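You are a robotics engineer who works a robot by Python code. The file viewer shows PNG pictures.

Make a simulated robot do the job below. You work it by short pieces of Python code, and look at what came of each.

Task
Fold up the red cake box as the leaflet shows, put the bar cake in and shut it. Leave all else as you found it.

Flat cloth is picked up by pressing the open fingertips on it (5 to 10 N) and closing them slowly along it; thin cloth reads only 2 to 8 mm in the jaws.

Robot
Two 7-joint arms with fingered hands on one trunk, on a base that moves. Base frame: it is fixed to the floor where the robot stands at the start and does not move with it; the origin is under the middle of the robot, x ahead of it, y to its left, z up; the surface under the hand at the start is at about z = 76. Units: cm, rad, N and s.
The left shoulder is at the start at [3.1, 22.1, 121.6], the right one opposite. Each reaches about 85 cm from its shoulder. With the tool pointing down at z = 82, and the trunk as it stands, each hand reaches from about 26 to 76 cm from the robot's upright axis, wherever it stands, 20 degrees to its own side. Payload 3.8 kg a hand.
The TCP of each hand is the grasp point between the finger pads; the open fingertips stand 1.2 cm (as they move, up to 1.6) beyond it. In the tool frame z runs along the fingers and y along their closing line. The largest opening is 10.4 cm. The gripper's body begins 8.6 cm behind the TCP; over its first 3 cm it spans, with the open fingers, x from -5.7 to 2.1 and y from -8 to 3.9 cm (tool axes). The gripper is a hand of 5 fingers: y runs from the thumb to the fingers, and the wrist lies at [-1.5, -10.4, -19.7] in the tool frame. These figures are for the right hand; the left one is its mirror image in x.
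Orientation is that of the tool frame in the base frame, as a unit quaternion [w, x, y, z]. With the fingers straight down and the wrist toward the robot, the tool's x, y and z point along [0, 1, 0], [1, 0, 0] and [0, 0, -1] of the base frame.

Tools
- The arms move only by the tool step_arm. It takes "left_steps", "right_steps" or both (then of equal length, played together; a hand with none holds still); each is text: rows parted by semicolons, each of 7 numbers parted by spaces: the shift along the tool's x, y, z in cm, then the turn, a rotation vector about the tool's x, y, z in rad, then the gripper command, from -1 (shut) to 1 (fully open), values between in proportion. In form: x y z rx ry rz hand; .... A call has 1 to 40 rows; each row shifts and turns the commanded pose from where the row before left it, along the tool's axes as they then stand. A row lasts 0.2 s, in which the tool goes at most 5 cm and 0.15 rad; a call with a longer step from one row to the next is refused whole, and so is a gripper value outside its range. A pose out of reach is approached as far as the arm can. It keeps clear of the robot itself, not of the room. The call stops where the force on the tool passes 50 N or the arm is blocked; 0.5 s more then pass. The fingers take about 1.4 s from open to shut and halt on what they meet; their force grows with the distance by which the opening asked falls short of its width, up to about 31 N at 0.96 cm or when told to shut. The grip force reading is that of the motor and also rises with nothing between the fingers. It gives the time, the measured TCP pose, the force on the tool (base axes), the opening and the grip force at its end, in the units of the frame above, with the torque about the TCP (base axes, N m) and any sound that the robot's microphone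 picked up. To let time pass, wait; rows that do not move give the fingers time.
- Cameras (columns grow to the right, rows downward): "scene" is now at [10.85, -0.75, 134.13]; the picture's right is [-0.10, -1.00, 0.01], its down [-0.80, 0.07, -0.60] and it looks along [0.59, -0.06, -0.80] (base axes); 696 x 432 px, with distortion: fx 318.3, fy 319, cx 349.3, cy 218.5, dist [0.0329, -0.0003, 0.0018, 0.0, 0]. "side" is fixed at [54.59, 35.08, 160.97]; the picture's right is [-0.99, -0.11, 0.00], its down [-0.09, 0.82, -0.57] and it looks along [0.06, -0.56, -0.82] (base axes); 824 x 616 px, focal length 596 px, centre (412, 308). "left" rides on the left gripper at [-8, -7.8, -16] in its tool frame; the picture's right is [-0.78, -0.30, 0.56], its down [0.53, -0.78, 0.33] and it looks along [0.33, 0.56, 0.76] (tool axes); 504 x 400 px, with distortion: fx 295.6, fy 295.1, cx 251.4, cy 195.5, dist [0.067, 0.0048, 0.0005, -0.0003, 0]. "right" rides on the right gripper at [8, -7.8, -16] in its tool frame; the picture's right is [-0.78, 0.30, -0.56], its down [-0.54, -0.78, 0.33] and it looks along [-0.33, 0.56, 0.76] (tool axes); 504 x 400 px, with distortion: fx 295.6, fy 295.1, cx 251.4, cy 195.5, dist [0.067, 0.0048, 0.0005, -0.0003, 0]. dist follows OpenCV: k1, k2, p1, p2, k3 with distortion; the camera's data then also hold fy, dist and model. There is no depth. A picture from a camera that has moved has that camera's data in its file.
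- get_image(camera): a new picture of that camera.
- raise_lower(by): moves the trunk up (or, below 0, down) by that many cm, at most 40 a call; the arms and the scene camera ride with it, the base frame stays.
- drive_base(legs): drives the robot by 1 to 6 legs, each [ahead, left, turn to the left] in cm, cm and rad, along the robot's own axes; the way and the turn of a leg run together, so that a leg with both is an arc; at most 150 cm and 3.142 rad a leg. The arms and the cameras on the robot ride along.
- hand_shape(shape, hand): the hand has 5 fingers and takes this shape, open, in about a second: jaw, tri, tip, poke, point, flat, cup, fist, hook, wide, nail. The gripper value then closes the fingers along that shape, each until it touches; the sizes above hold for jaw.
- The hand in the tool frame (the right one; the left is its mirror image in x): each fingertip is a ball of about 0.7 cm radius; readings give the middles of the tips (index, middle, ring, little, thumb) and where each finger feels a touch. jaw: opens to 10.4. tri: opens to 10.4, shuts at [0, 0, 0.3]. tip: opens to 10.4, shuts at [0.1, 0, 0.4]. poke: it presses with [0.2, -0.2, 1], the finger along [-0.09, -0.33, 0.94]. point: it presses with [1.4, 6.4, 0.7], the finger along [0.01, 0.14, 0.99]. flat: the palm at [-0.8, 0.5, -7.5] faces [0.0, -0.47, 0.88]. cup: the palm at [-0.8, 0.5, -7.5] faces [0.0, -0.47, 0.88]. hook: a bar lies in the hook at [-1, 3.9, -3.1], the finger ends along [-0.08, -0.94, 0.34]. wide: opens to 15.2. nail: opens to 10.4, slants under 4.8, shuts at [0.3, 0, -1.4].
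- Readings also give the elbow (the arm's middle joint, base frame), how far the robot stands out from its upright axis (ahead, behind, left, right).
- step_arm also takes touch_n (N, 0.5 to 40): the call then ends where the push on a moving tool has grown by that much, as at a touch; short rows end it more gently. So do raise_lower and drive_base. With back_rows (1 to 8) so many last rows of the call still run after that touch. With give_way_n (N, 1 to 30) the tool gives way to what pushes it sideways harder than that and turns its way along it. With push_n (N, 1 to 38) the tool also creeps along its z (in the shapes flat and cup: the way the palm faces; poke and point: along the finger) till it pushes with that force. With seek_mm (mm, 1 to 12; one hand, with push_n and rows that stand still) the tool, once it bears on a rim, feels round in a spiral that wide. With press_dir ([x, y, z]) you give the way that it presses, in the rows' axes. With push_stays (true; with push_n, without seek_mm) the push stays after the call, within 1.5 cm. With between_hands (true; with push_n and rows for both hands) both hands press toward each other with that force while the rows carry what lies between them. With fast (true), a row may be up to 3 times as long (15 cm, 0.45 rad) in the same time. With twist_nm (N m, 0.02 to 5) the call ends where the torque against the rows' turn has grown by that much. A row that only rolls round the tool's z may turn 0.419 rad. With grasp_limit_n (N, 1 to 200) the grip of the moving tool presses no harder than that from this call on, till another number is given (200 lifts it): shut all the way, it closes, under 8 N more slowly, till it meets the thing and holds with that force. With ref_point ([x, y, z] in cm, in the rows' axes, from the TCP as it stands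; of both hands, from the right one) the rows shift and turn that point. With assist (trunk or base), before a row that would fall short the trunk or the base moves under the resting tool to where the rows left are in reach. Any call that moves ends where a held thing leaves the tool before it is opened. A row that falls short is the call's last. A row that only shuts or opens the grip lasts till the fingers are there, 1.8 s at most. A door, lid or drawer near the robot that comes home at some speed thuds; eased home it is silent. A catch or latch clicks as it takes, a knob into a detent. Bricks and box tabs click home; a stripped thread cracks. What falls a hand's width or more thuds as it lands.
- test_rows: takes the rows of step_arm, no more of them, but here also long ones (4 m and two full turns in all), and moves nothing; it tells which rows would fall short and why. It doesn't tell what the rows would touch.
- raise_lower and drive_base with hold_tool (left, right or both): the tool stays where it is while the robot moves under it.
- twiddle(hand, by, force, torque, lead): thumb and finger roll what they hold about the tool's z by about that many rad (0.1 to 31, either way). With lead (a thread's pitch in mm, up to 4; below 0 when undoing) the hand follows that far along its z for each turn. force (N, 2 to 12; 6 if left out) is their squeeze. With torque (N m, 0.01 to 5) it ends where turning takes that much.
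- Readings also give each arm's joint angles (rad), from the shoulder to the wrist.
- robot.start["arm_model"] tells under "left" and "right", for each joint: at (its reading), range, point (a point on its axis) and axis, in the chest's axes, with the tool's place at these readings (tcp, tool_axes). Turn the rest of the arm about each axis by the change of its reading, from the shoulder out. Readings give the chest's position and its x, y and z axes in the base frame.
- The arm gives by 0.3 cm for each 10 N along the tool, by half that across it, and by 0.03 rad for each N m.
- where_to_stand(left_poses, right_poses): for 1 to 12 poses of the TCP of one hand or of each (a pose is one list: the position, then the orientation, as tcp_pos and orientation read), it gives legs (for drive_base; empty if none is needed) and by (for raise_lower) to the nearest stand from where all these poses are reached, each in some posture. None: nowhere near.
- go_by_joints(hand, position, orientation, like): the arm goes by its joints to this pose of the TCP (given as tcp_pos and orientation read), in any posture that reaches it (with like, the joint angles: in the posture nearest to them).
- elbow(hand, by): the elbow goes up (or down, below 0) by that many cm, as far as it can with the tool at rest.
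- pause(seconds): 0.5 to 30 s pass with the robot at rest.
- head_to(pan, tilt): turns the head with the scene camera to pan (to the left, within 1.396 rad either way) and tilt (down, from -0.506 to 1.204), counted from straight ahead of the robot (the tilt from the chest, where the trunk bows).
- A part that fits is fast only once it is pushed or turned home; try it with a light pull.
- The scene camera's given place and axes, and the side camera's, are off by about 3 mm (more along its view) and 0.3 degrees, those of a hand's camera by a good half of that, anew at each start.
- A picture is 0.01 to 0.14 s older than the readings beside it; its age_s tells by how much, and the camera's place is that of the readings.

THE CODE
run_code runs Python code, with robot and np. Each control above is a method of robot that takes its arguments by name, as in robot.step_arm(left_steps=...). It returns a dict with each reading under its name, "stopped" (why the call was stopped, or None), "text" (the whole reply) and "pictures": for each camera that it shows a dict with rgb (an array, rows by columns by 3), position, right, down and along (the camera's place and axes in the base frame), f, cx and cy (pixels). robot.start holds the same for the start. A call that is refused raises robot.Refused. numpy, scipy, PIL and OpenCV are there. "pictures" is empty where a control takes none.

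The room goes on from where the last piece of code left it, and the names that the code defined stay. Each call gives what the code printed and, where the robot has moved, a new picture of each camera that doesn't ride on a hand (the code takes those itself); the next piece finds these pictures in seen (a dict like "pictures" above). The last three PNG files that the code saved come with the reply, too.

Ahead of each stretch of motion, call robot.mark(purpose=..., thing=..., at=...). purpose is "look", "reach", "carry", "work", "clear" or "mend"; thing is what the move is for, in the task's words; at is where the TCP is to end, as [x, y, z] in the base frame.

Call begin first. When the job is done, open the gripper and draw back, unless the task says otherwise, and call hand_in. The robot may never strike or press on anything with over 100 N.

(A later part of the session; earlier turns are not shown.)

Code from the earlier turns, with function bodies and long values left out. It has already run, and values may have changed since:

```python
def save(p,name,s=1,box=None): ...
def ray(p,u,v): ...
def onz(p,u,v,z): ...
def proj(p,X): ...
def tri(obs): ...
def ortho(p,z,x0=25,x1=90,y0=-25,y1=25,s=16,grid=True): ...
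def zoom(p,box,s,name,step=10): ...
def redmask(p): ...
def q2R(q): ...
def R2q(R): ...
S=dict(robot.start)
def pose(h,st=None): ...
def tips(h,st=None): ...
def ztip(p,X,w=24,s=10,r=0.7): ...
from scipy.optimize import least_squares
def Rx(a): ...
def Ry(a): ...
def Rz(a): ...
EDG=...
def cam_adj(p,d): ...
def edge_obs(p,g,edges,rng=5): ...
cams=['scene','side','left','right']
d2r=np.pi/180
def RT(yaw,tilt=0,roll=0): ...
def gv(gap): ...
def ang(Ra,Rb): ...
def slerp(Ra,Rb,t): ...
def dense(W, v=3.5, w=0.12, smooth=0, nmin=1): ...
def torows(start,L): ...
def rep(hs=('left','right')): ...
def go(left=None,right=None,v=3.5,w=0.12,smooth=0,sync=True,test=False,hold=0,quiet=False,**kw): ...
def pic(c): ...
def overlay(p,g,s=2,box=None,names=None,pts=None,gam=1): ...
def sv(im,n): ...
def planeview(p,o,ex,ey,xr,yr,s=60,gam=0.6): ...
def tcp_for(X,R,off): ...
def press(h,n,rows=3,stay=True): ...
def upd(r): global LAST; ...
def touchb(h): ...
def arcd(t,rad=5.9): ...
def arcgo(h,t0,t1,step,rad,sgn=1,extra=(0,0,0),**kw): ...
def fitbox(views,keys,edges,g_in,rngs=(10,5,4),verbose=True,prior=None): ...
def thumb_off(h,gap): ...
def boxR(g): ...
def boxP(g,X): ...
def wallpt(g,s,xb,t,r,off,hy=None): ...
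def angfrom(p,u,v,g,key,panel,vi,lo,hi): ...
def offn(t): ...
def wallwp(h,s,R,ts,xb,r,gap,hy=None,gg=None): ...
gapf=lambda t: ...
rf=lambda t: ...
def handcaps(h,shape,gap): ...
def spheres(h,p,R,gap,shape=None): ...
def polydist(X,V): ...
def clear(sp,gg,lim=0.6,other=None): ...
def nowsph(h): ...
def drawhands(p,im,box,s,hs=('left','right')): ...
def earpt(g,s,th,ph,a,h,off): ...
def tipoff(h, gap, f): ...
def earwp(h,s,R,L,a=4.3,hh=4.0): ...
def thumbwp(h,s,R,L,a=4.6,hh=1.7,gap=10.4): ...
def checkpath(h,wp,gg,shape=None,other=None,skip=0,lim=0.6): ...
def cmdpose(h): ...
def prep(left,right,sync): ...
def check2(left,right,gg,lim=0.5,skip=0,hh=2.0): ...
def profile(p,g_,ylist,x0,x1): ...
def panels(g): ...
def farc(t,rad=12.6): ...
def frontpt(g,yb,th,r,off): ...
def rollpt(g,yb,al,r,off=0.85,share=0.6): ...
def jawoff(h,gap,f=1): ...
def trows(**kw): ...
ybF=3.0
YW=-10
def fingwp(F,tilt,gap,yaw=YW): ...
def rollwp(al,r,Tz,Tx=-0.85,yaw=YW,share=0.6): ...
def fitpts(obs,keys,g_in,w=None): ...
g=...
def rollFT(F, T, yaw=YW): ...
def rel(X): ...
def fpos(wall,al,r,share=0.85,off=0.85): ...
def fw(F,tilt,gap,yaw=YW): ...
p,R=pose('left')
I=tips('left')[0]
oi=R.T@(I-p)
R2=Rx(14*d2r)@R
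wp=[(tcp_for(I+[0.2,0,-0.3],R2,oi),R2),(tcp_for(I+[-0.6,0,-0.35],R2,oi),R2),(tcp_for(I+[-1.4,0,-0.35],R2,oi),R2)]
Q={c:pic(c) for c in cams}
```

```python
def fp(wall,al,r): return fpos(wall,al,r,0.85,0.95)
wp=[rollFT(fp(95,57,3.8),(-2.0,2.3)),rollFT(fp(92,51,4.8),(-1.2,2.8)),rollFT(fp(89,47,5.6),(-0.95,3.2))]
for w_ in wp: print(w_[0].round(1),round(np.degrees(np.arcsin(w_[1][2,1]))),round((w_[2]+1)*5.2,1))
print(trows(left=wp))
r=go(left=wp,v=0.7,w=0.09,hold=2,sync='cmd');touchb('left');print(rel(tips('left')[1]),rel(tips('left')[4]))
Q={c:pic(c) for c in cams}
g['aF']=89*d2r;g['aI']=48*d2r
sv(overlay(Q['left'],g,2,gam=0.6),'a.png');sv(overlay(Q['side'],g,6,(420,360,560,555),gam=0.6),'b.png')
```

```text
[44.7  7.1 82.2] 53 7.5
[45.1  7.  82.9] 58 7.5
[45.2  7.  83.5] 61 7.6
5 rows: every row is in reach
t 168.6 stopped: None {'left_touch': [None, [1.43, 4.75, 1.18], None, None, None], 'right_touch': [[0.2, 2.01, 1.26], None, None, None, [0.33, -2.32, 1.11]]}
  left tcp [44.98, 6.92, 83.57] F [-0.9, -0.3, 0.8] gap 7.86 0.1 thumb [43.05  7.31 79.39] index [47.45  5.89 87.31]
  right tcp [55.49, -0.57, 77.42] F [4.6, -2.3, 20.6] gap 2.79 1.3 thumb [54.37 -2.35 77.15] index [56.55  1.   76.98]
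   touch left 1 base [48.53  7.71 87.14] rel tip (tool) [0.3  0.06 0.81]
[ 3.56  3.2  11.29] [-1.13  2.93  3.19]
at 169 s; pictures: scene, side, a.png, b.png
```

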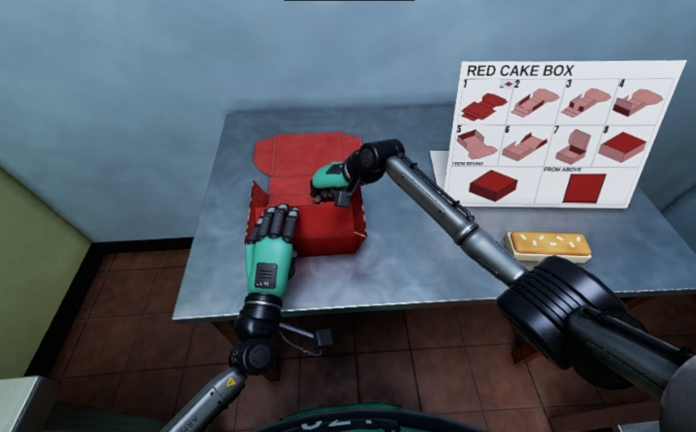

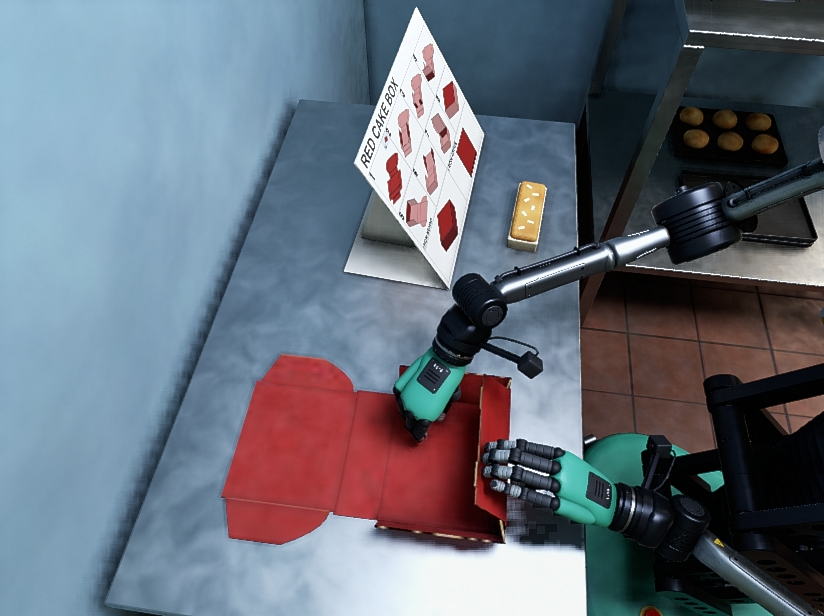

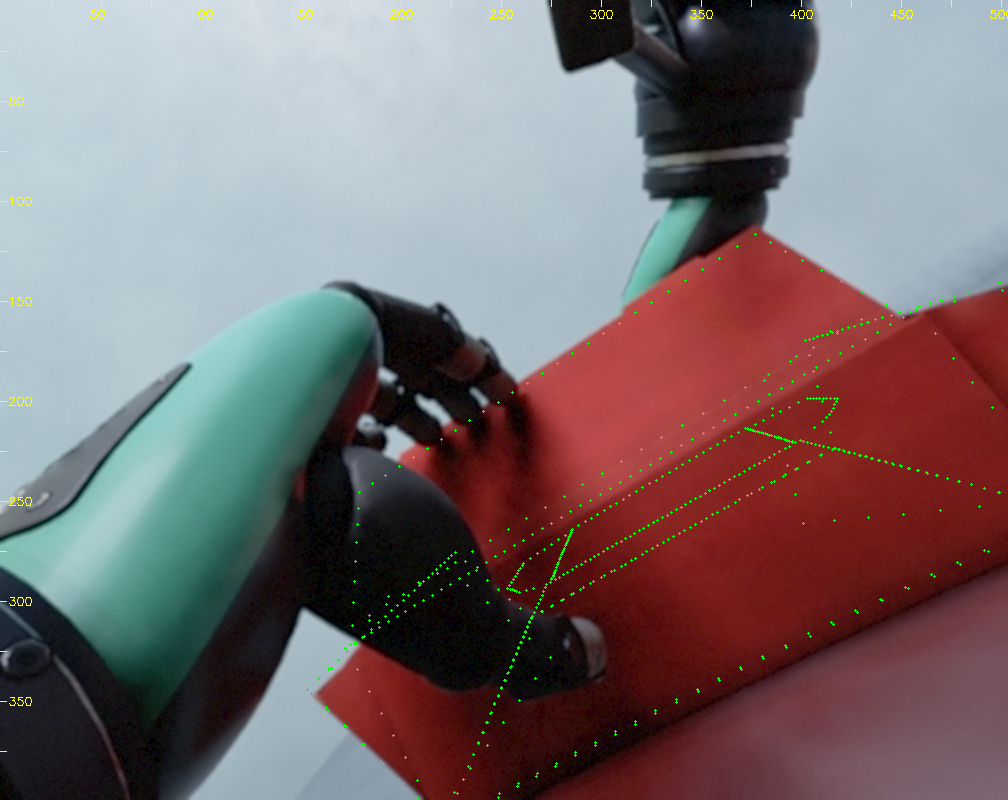

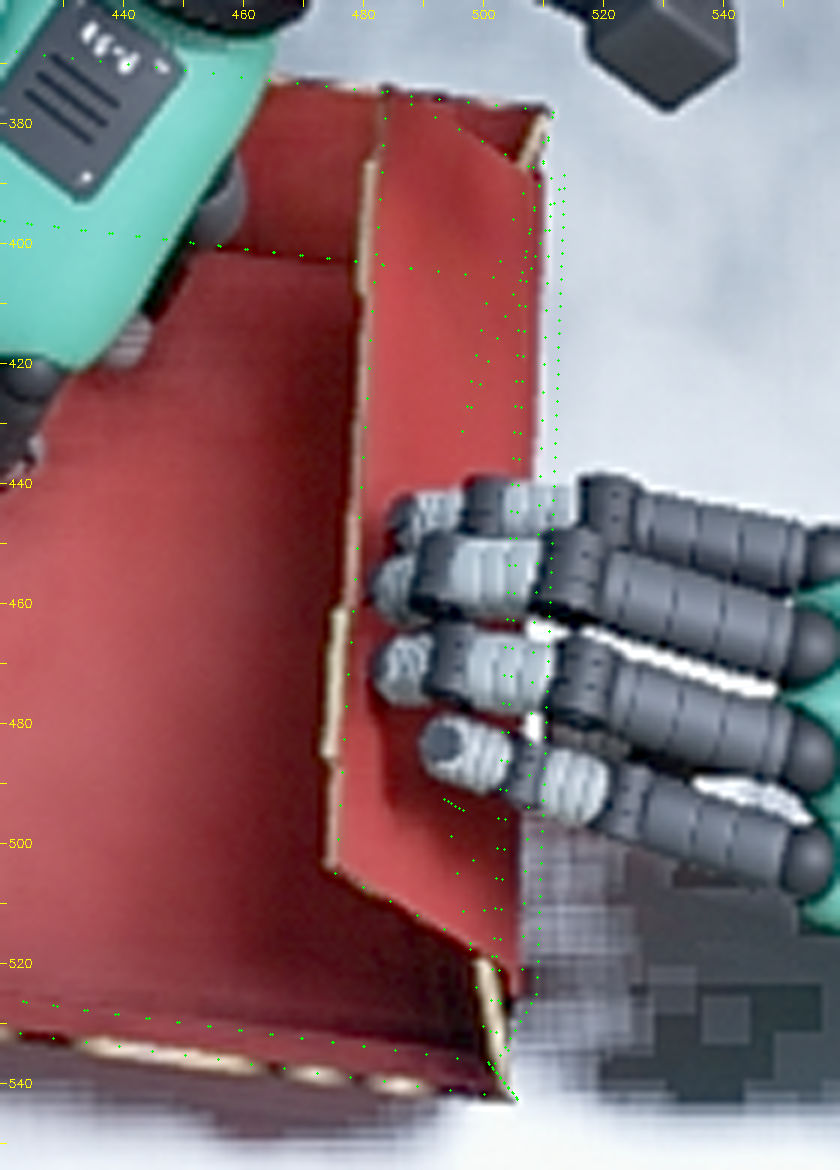

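```python
import inspect
print(g)
rep()
```

```text
{'cx': np.float64(52.81416882659085), 'cy': np.float64(4.316302577165966), 'yaw': np.float64(-0.006556749829227461), 'z': np.float64(76.28066998880043), 'l': 8.5, 'w': 9.7, 'hs': np.float64(5.956535589640313), 'xsb': np.float64(8.358584014260366), 'xsf': np.float64(-8.490844733478099), 'le': np.float64(5.790397923234758), 'e0': 0.3, 'e1': np.float64(4.770518920389967), 'e2': np.float64(5.758470503657495), 'ec': np.float64(1.9917624399100466), 'wf': 9.7, 'hf': 6.1, 'wi': np.float64(9.182245926210689), 'hi': np.float64(6.4546341562100285), 'hb': 6.1, 'wb': np.float64(9.621571226051097), 'wl': 9.3, 'll': np.float64(16.35616014376497), 'hl': np.float64(5.134436337194918), 'f0': 6.3, 'f1': np.float64(13.62337415575036), 'f2': np.float64(15.672322222371593), 'sL': np.float64(1.2191479475021976), 'sR': np.float64(1.2381965852038352), 'eL': 1.8325957145940461, 'eR': 1.8325957145940461, 'aF': 1.5533430342749532, 'aI': 0.8377580409572782, 'aB': 0, 'aL': 0, 'fL': 0, 'fR': 0, 'share': 0.85}
t 168.6 stopped: None {'left_touch': [None, [1.43, 4.75, 1.18], None, None, None], 'right_touch': [[0.2, 2.01, 1.26], None, None, None, [0.33, -2.32, 1.11]]}
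  left tcp [44.98, 6.92, 83.57] F [-0.9, -0.3, 0.8] gap 7.86 0.1 thumb [43.05  7.31 79.39] index [47.45  5.89 87.31]
  right tcp [55.49, -0.57, 77.42] F [4.6, -2.3, 20.6] gap 2.79 1.3 thumb [54.37 -2.35 77.15] index [56.55  1.   76.98]
at 169 s; pictures: none, as the robot has not moved
```

```python
print(YW,ybF)
P={c:pic(c) for c in ['scene','side','left','right']}
sv(overlay(P['scene'],g,4,(230,130,450,330),gam=0.7),'a.png')
sv(overlay(P['side'],g,4,(320,200,560,440),gam=0.7),'b.png')
sv(np.hstack([overlay(P['left'],None,2,gam=0.7),overlay(P['right'],None,2,gam=0.7)]),'c.png')
```

```text
-10 3.0
at 169 s; pictures: a.png, b.png
```

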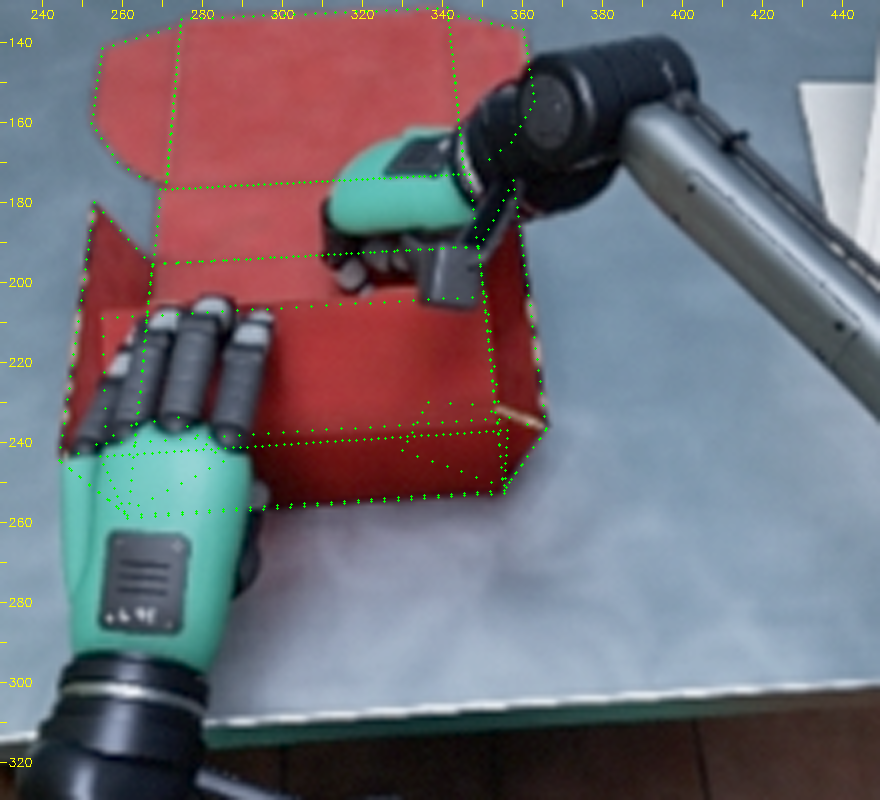

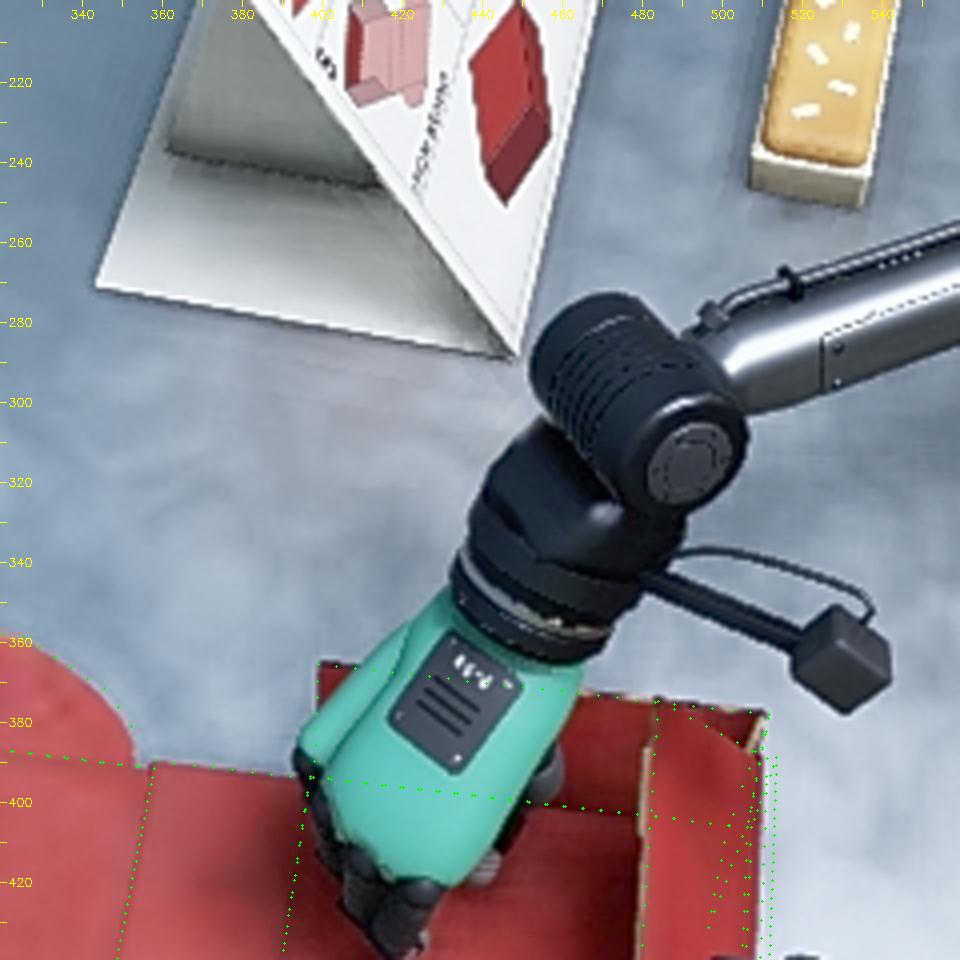

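```python
sv(overlay(P['side'],g,4,(360,340,600,580),gam=0.7),'a.png')
sv(overlay(P['left'],None,2,gam=0.7),'b.png')
sv(overlay(P['right'],g,2,gam=0.7),'c.png')
```

```text
at 169 s; pictures: a.png, b.png, c.png
```

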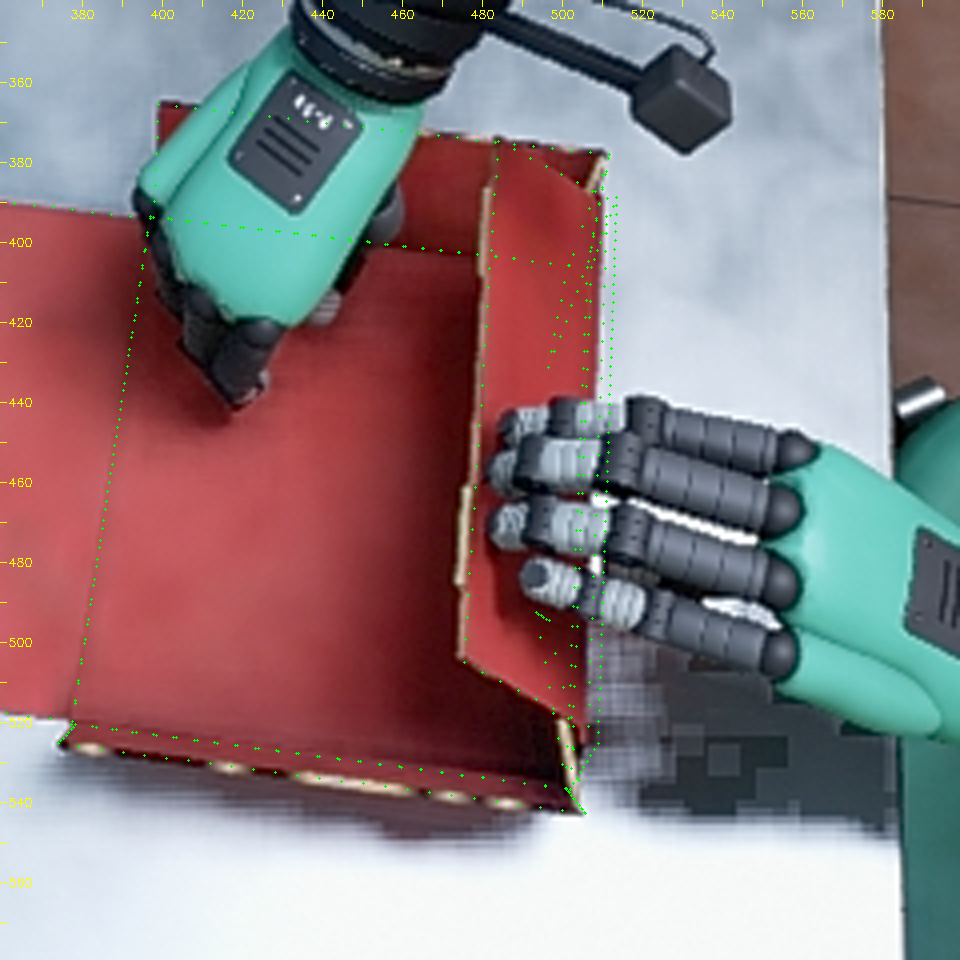

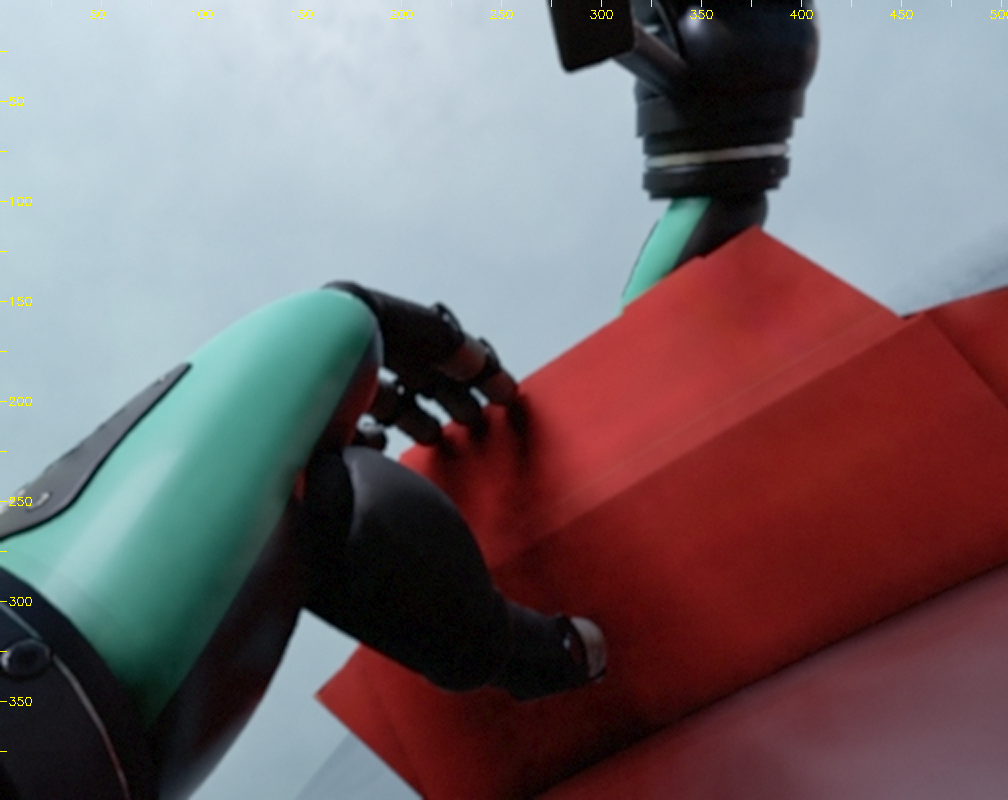

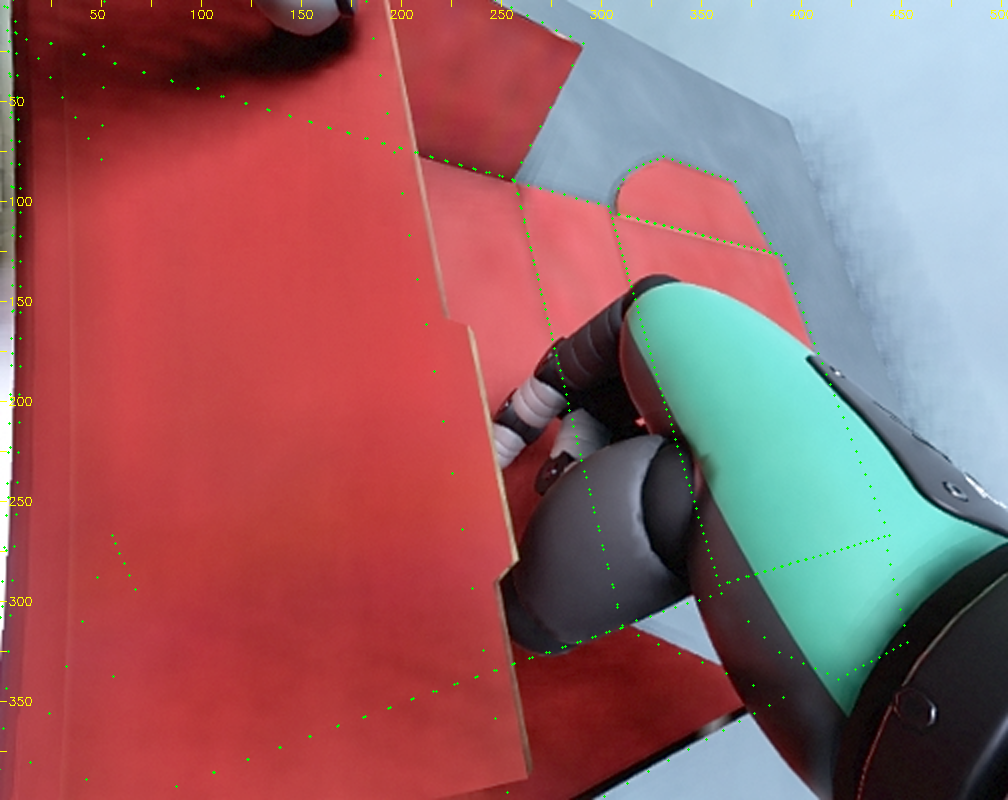

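```python
wp=[rollFT(fp(89,60,5.6),(-0.95,2.8)),rollFT(fp(89,70,5.45),(-0.95,2.7)),rollFT(fp(89,80,5.2),(-0.95,2.6)),rollFT(fp(89,90,4.9),(-0.95,2.6))]
for w_ in wp: print(w_[0].round(2),((w_[2]+1)*5.2).round(2), np.degrees(np.arccos(-w_[1][2,2])).round(1))
print(trows(left=wp,v=0.7))
robot.mark(purpose='work',thing='inner wall of the cake box',at=wp[-1][0].tolist())
r=go(left=wp,v=0.7,hold=2)
print([rel(t) for t in tips('left')])
P={c:pic(c) for c in ['scene','side','left','right']}
g['aI']=90*d2r
sv(overlay(P['side'],g,4,(360,340,600,580),gam=0.7),'a.png')
sv(overlay(P['left'],None,2,gam=0.7),'b.png')
sv(overlay(P['right'],None,2,gam=0.7),'c.png')
```

```text
Traceback (most recent call last):
  File "code63", line 3, in <module>
    for w_ in wp: print(w_[0].round(2),((w_[2]+1)*5.2).round(2), np.degrees(np.arccos(-w_[1][2,2])).round(1))
                                       ^^^^^^^^^^^^^^^^^^^^^
AttributeError: 'float' object has no attribute 'round'
at 169 s; pictures: none, as the robot has not moved
```

```python
for w_ in wp: print(w_[0].round(2),round((w_[2]+1)*5.2,2), np.degrees(np.arccos(-w_[1][2,2])).round(1))
print(trows(left=wp,v=0.7))
robot.mark(purpose='work',thing='inner wall of the cake box',at=wp[-1][0].tolist())
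r=go(left=wp,v=0.7,hold=2)
print([rel(t) for t in tips('left')])
P={c:pic(c) for c in ['scene','side','left','right']}
g['aI']=90*d2r
sv(overlay(P['side'],g,4,(360,340,600,580),gam=0.7),'a.png')
sv(overlay(P['left'],None,2,gam=0.7),'b.png')
sv(overlay(P['right'],None,2,gam=0.7),'c.png')
```

```text
[45.74  7.11 82.82] 7.74 53.9
[45.99  7.14 82.33] 7.41 48.2
[46.11  7.16 81.8 ] 6.92 42.9
[46.11  7.15 81.34] 6.29 37.7
5 rows: every row is in reach
t 170.2 stopped: None {'left_touch': [[-0.82, 3.81, 1.07], [1.59, 4.06, 1.21], [3.23, 3.65, 0.83], None, [-0.01, -2.75, 0.71]], 'right_touch': [[0.33, 2.02, 1.2], None, None, None, [0.28, -2.3, 1.11]]}
  left tcp [46.29, 7.11, 82.14] F [-1.8, 1.4, 13.8] gap 5.65 4.4 thumb [44.03  7.39 79.87] index [49.13  5.99 84.05]
  right tcp [55.44, -0.6, 77.43] F [4.9, -3.2, 20.1] gap 2.77 0.9 thumb [54.45 -2.24 77.2 ] index [56.5   0.97 77.  ]
[array([4.95, 1.65, 7.85]), array([5.73, 3.15, 8.16]), array([5.21, 5.1 , 8.14]), array([4.59, 6.7 , 8.97]), array([-0.16,  3.02,  3.67])]
at 170 s; pictures: scene, side, a.png, b.png, c.png
```

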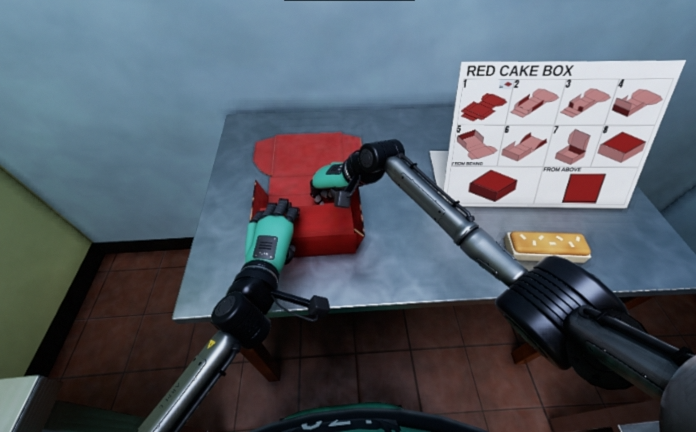

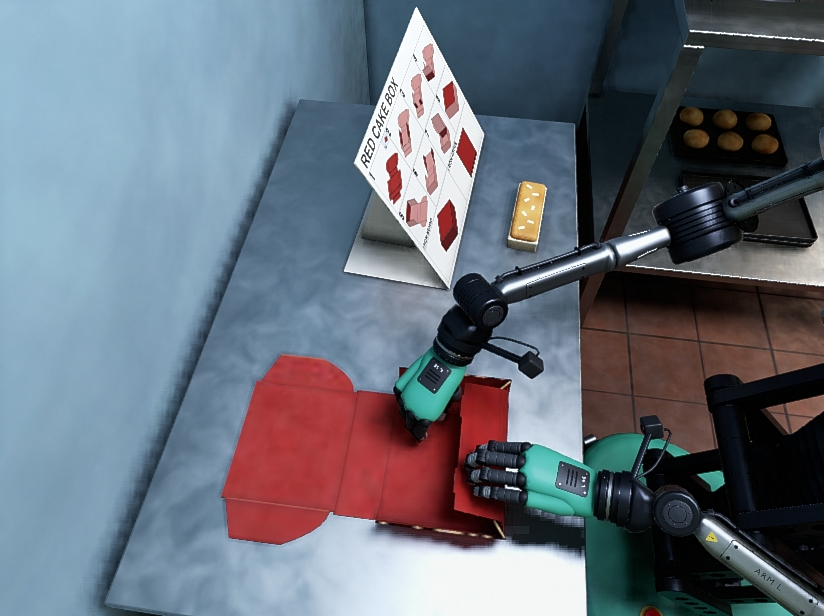

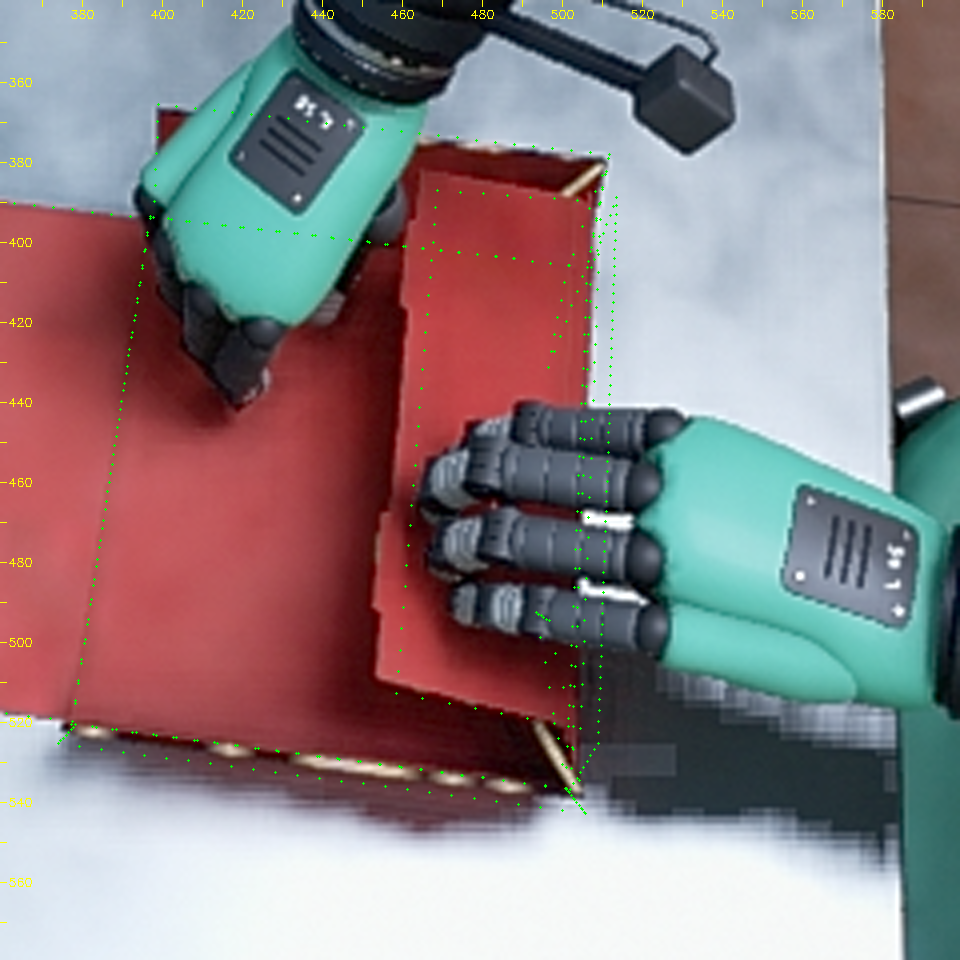

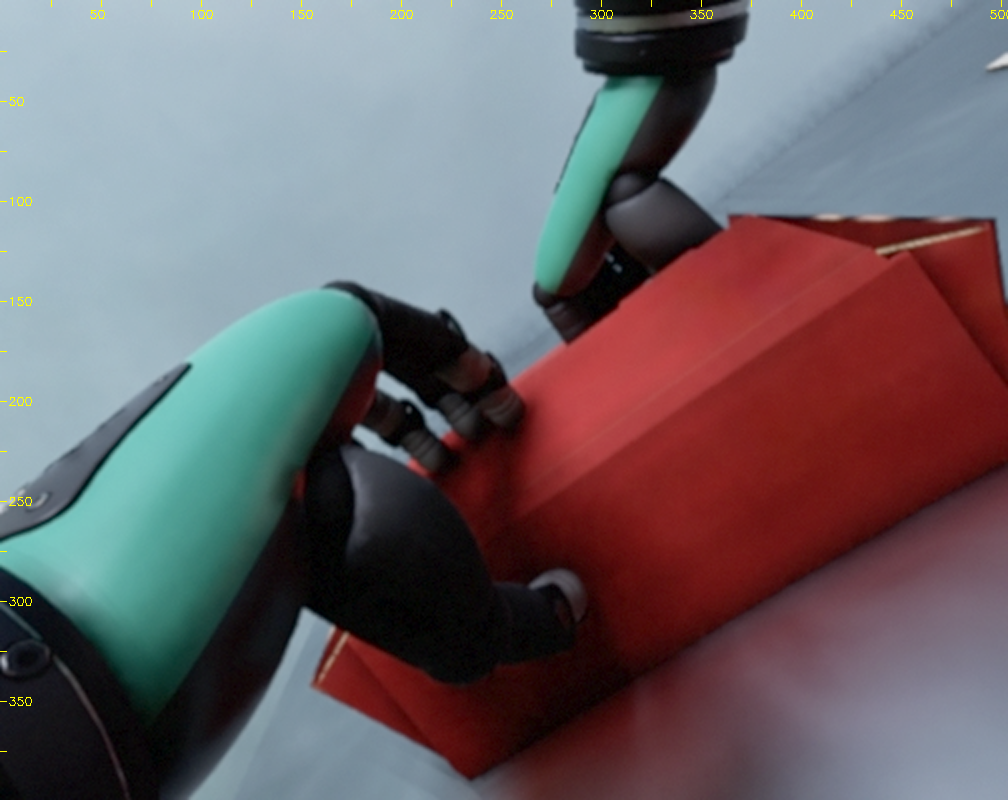

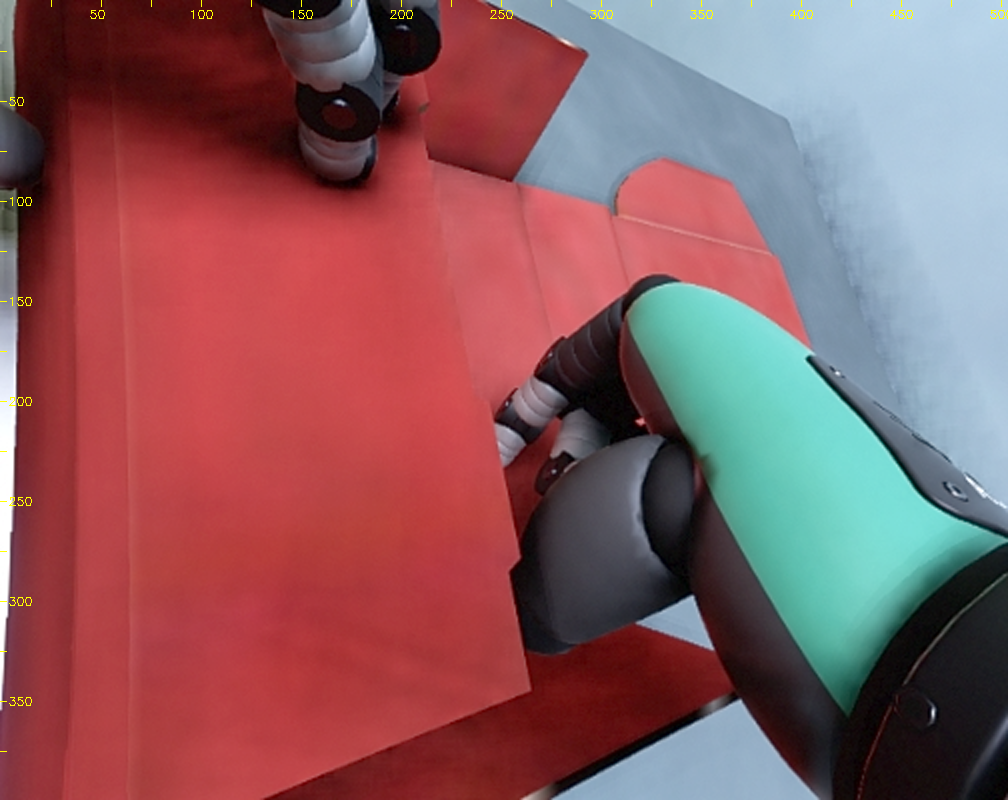

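```python
p,R=pose('left')
print([(R.T@(np.array(t)-p)).round(2) for t in tips('left')], np.degrees(np.arccos(-R[2,2])))
print(EDG)
sv(zoom((255*(P['side']['rgb']/255.)**0.7).astype(np.uint8),(450,360,530,420),12,None),'a.png')
sv(zoom((255*(P['side']['rgb']/255.)**0.7).astype(np.uint8),(445,490,525,550),12,None),'b.png')
sv(overlay(P['scene'],g,6,(230,170,390,280),gam=0.7),'c.png')
```

```text
[array([-0.59,  3.53,  0.4 ]), array([1.02, 4.11, 0.48]), array([ 2.85,  3.44, -0.04]), array([ 4.32,  3.28, -1.24]), array([-0.13, -3.2 ,  0.33])] 39.05903987466968
[('sideL', 0), ('sideL', 1), ('sideR', 0), ('sideR', 1), ('earL', 1), ('earL', 2), ('earL', 3), ('earR', 1), ('earR', 2), ('earR', 3), ('inner', 0), ('inner', 2), ('inner', 1), ('back', 0), ('back', 2), ('lid', 1), ('flapL', 3), ('flapL', 4), ('flapR', 3), ('flapR', 4)]
at 170 s; pictures: a.png, b.png, c.png
```

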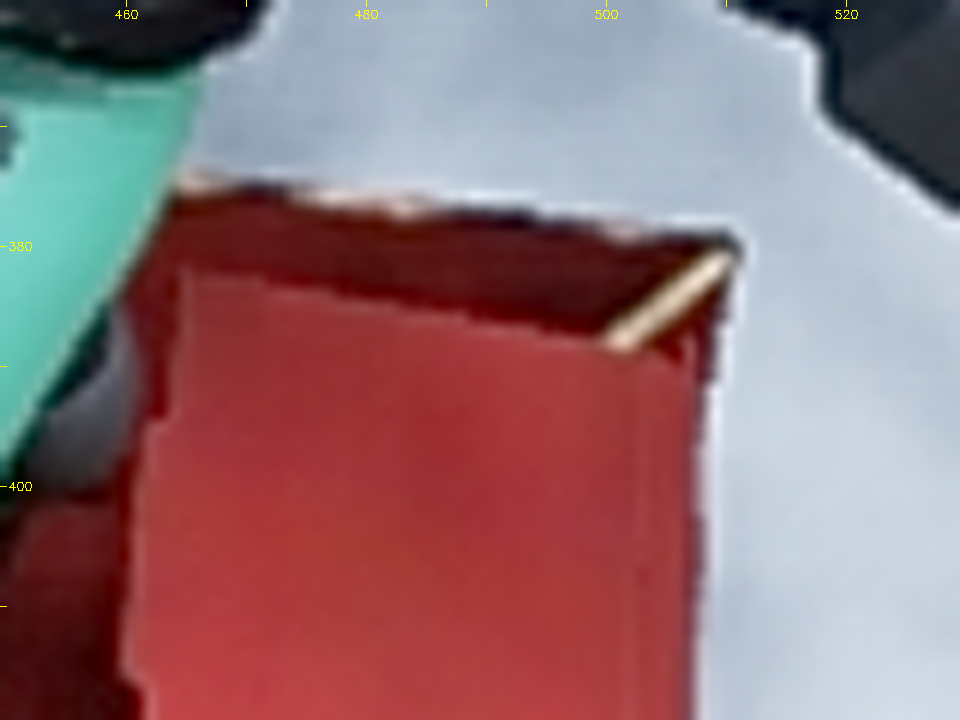

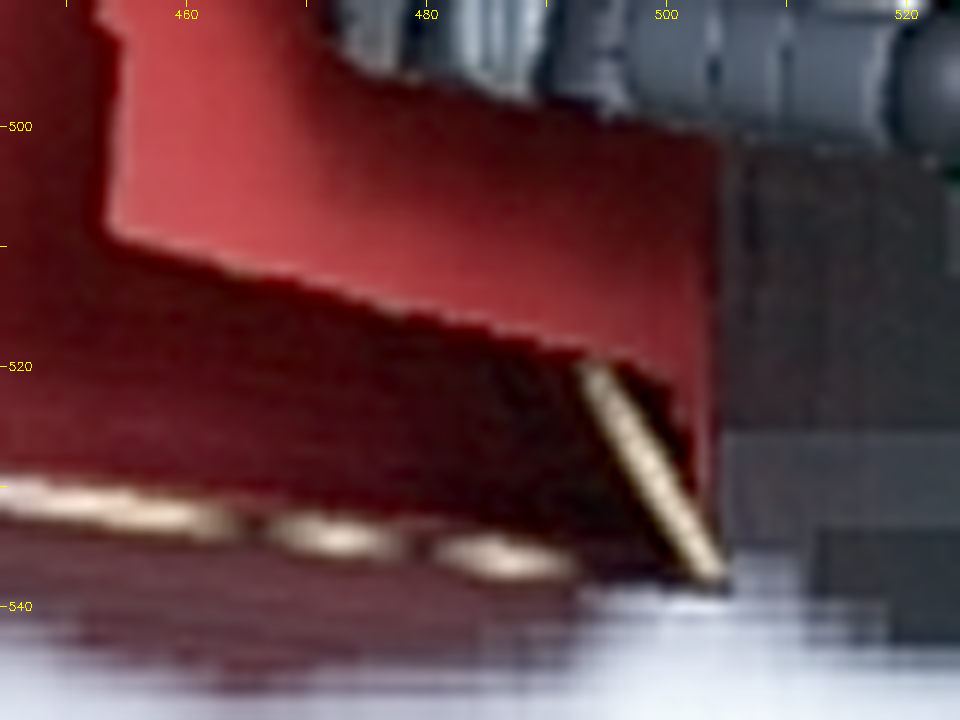

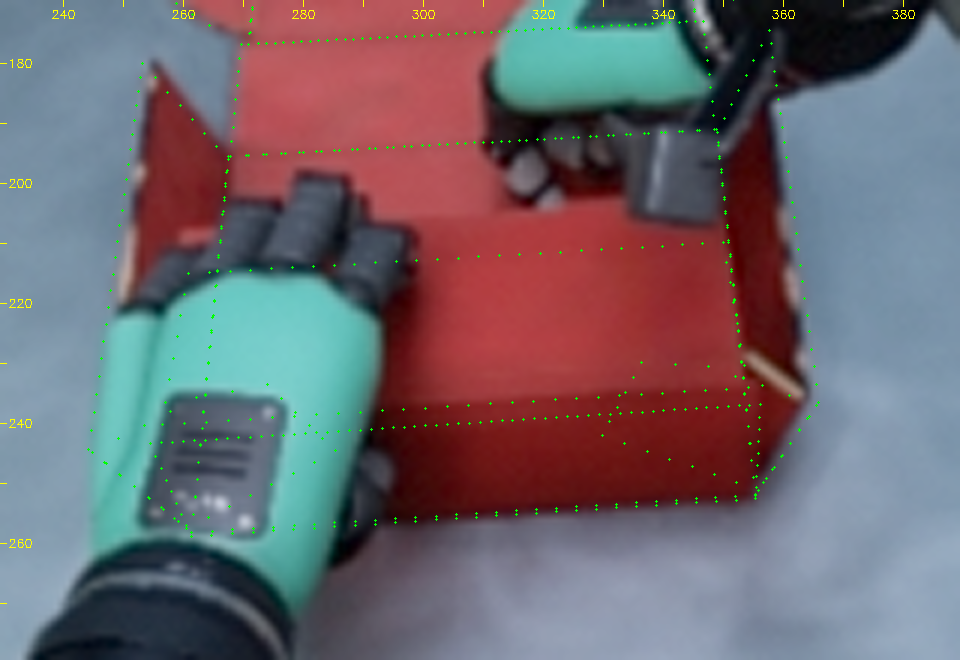

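```python
g1=dict(g);g1['aF']=97*d2r;g1['aI']=75*d2r;g1['sL']=75*d2r;g1['sR']=74*d2r;g1['eL']=120*d2r;g1['eR']=130*d2r
obs=[(P['side'],'inner',1,453.5,508.7),(P['side'],'inner',2,464.8,382.0),(P['right'],'inner',2,264.5,345),(P['left'],'inner',2,364.5,107),
(P['left'],'front',2,454.5,126),(P['side'],'sideR',2,510.5,379.5),(P['side'],'sideL',2,504.3,538.3),(P['scene'],'sideL',1,254.8,179.5),(P['left'],'sideR',2,497,109),(P['right'],'sideL',1,293,25)]
g1=fitpts(obs,['aF','aI','share','sL','sR'],g1)
def earang(p,k,uv,gg):
    best=[]
    for e in np.arange(80,175,1.):
        g2=dict(gg);g2['e'+k]=e*d2r;V=panels(g2)['ear'+k];a,b=proj(p,V[4]),proj(p,V[3])
        d=np.array(uv[1])-np.array(uv[0]);m=b-a
        best.append((abs(np.arctan2(d[0]*m[1]-d[1]*m[0],d@m)),e))
    return min(best)[1]
print('R',earang(P['side'],'R',[(510,381),(500.5,388.3)],g1),earang(P['scene'],'R',[(363.5,235.5),(354,228.5)],g1),earang(P['left'],'R',[(490,114.5),(437,125.5)],g1))
print('L',earang(P['side'],'L',[(504,537.5),(494,520)],g1),earang(P['left'],'L',[(157.5,341),(172,316)],g1))
g1['eR']=128*d2r;g1['eL']=122*d2r
pn=panels(g1)
for k in ['earL','earR','strip','inner']: print(k,[rel(x).tolist() for x in pn[k]])
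sv(overlay(P['left'],g1,2,gam=0.7),'b.png');sv(overlay(P['right'],g1,2,gam=0.7),'c.png')
```

```text
fitpts 8.1 {'aF': 96.03, 'aI': 68.76, 'share': 1.0, 'sL': 74.33, 'sR': 70.85}
R 128.0 126.0 125.0
L 126.0 135.0
earL [[0.16, 9.78, 0.37], [3.23, 5.05, 1.7], [3.23, 6.26, 6.0], [2.17, 8.15, 6.5], [0.16, 11.26, 5.63]]
earR [[0.16, -9.8, 0.36], [3.72, -5.49, 1.86], [3.72, -6.95, 6.08], [2.5, -8.76, 6.5], [0.16, -11.59, 5.52]]
strip [[0.64, 9.35, 6.15], [1.22, 9.35, 6.3], [1.22, -9.35, 6.3], [0.64, -9.35, 6.15]]
inner [[1.22, 9.35, 6.3], [6.94, 9.02, 7.86], [6.94, -9.02, 7.86], [1.22, -9.35, 6.3]]
at 170 s; pictures: b.png, c.png
```

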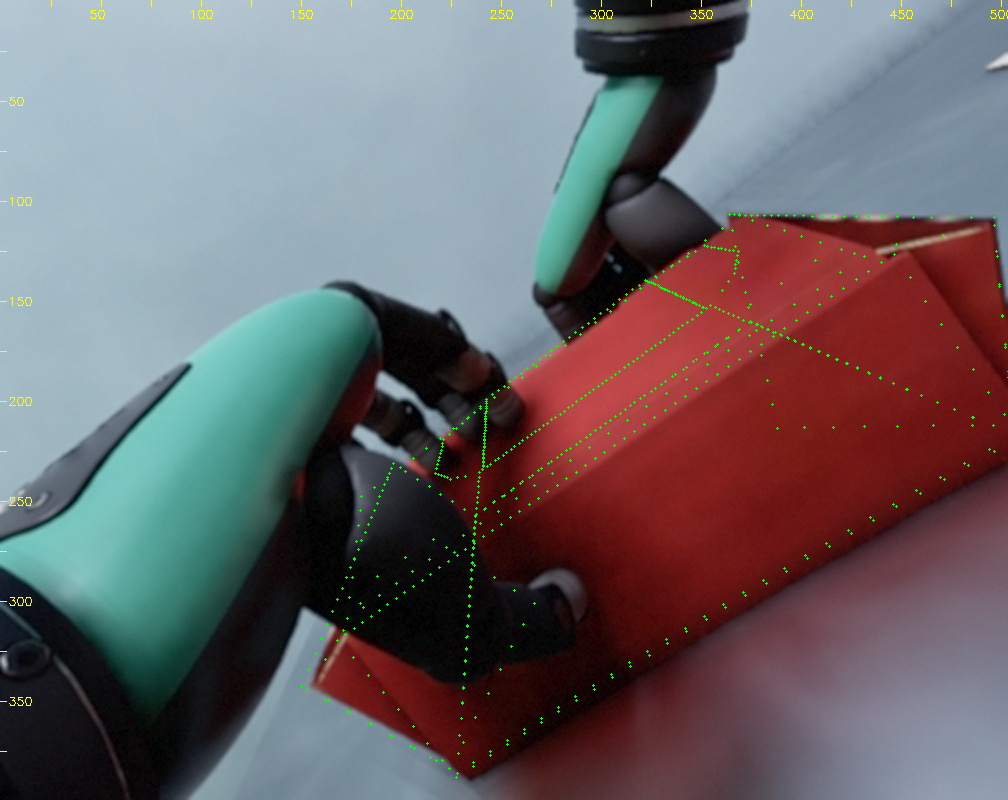

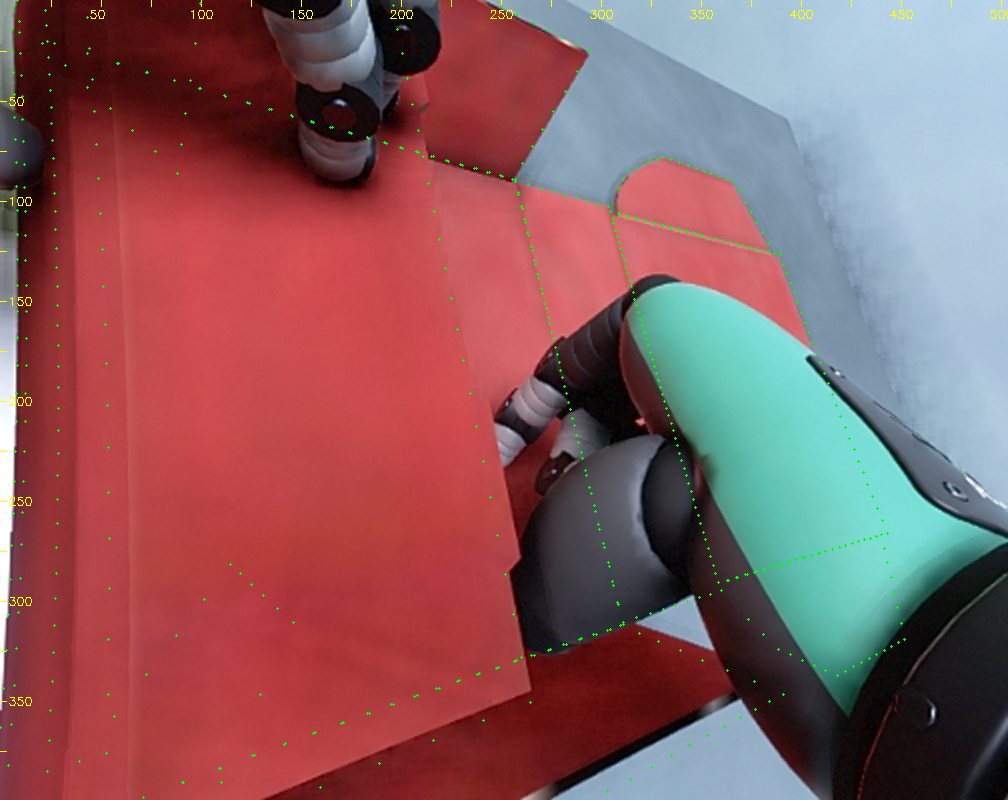

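```python
g.update({k:g1[k] for k in ['aF','aI','share','sL','sR','eL','eR']})
from scipy.spatial.transform import Rotation as Rot
def W3(X): return boxP(g,[-8.65+X[0],X[1],76.2+X[2]])
def pinchwp(F,T,al,dl=0,h='left',R_init=None):
    # middle fingertip at F, thumb at T (crease frame); finger row parallel to the panel (+dl deg)
    Fw,Tw=W3(F),W3(T);n=boxR(g)@np.array([-np.cos(al*d2r),0,np.sin(al*d2r)])
    d=Fw-Tw;Ri=RT(np.degrees(np.arctan2(d[1],d[0]))-8,np.degrees(np.arcsin(d[2]/np.linalg.norm(d))),0)
    def res(x):
        R=Rot.from_rotvec(x[:3]).as_matrix()@Ri
        return np.r_[R@(jawoff(h,x[3],1)-jawoff(h,x[3],3))-d,5*(R[:,0]@n-np.sin(dl*d2r))]
    so=least_squares(res,[0,0,0,np.linalg.norm(d)-1.5]);x=so.x;R=Rot.from_rotvec(x[:3]).as_matrix()@Ri
    return (tcp_for(Fw,R,jawoff(h,x[3],1)),R,gv(x[3]))
def F3(wall,al,r,y,off=0.65,share=1.0):
    x,z=fpos(wall,al,r,share,off);return (x,y,z)
def show(wp):
    for p,R,g_ in wp:
        print(p.round(2),'gap',round((g_+1)*5.2,2),'z',R[:,2].round(2),'y',R[:,1].round(2),'x',R[:,0].round(2),'wrist',(p+R@[1.5,-10.4,-19.7]).round(0))
wpA=[pinchwp(F3(89,64,4.85,3.4),(-1.6,3.6,3.7),64),
     pinchwp(F3(86,58,4.9,4.0),(-1.8,7.2,4.0),58),
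     pinchwp(F3(86,58,4.9,4.6),(-1.7,10.4,4.2),58),
     pinchwp(F3(86,58,4.9,5.0),(-0.7,12.5,4.4),58,-4),
     pinchwp(F3(84,60,4.9,5.0),(1.3,12.7,4.5),60,-6)]
show(wpA)
print(trows(left=wpA,v=1.5))
g2=dict(g);g2.update(aF=86*d2r,aI=62*d2r,eL=105*d2r,eR=105*d2r,sL=70*d2r,sR=70*d2r)
check2(wpA,None,g2,lim=0.3,skip=2)
```

```text
[45.34  7.34 82.79] gap 6.61 z [ 0.67 -0.05 -0.74] y [ 0.72 -0.16  0.67] x [0.16 0.99 0.07] wrist [25. 12. 90.]
[44.79  9.53 83.07] gap 7.05 z [ 0.68 -0.11 -0.73] y [ 0.6  -0.49  0.63] x [0.43 0.86 0.26] wrist [26. 18. 91.]
[44.78 11.51 83.12] gap 8.16 z [ 0.63 -0.13 -0.77] y [ 0.5  -0.69  0.53] x [0.59 0.71 0.37] wrist [28. 22. 93.]
[45.23 12.88 83.23] gap 8.68 z [ 0.57 -0.22 -0.79] y [ 0.36 -0.8   0.48] x [0.74 0.56 0.38] wrist [31. 26. 94.]
[46.14 13.12 83.19] gap 7.94 z [ 0.5  -0.36 -0.79] y [ 0.15 -0.86  0.49] x [0.85 0.36 0.37] wrist [36. 30. 94.]
12 rows: every row is in reach
  row 2 left [45.   8.8 83. ] {'middle-inner': -0.48, 'ring-inner': -0.08, 'index-inner': -0.42}
  row 3 left [44.8  9.5 83.1] {'middle-inner': -0.24, 'ring-inner': 0.17, 'index-inner': -0.19}
  row 4 left [44.8 10.2 83.1] {'middle-inner': -0.23, 'ring-inner': 0.18, 'index-inner': -0.19}
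  row 5 left [44.8 10.9 83.1] {'middle-inner': -0.23, 'ring-inner': 0.18, 'index-inner': -0.19}
  row 6 left [44.8 11.5 83.1] {'middle-inner': -0.24, 'ring-inner': 0.18, 'index-inner': -0.19}
  row 7 left [45.  12.2 83.2] {'middle-inner': -0.25, 'ring-inner': 0.14, 'index-inner': -0.14}
  row 8 left [45.2 12.9 83.2] {'middle-inner': -0.24, 'ring-inner': 0.12, 'index-inner': -0.07}
  row 9 left [45.5 13.  83.2] {'middle-inner': -0.27, 'ring-inner': 0.06, 'index-inner': -0.06}
  row 10 left [45.8 13.  83.2] {'middle-inner': -0.3, 'ring-inner': -0.01, 'index-inner': -0.05}
  row 11 left [46.1 13.1 83.2] {'middle-inner': -0.33, 'ring-inner': -0.07, 'index-inner': -0.06}
at 170 s; pictures: scene, side
```

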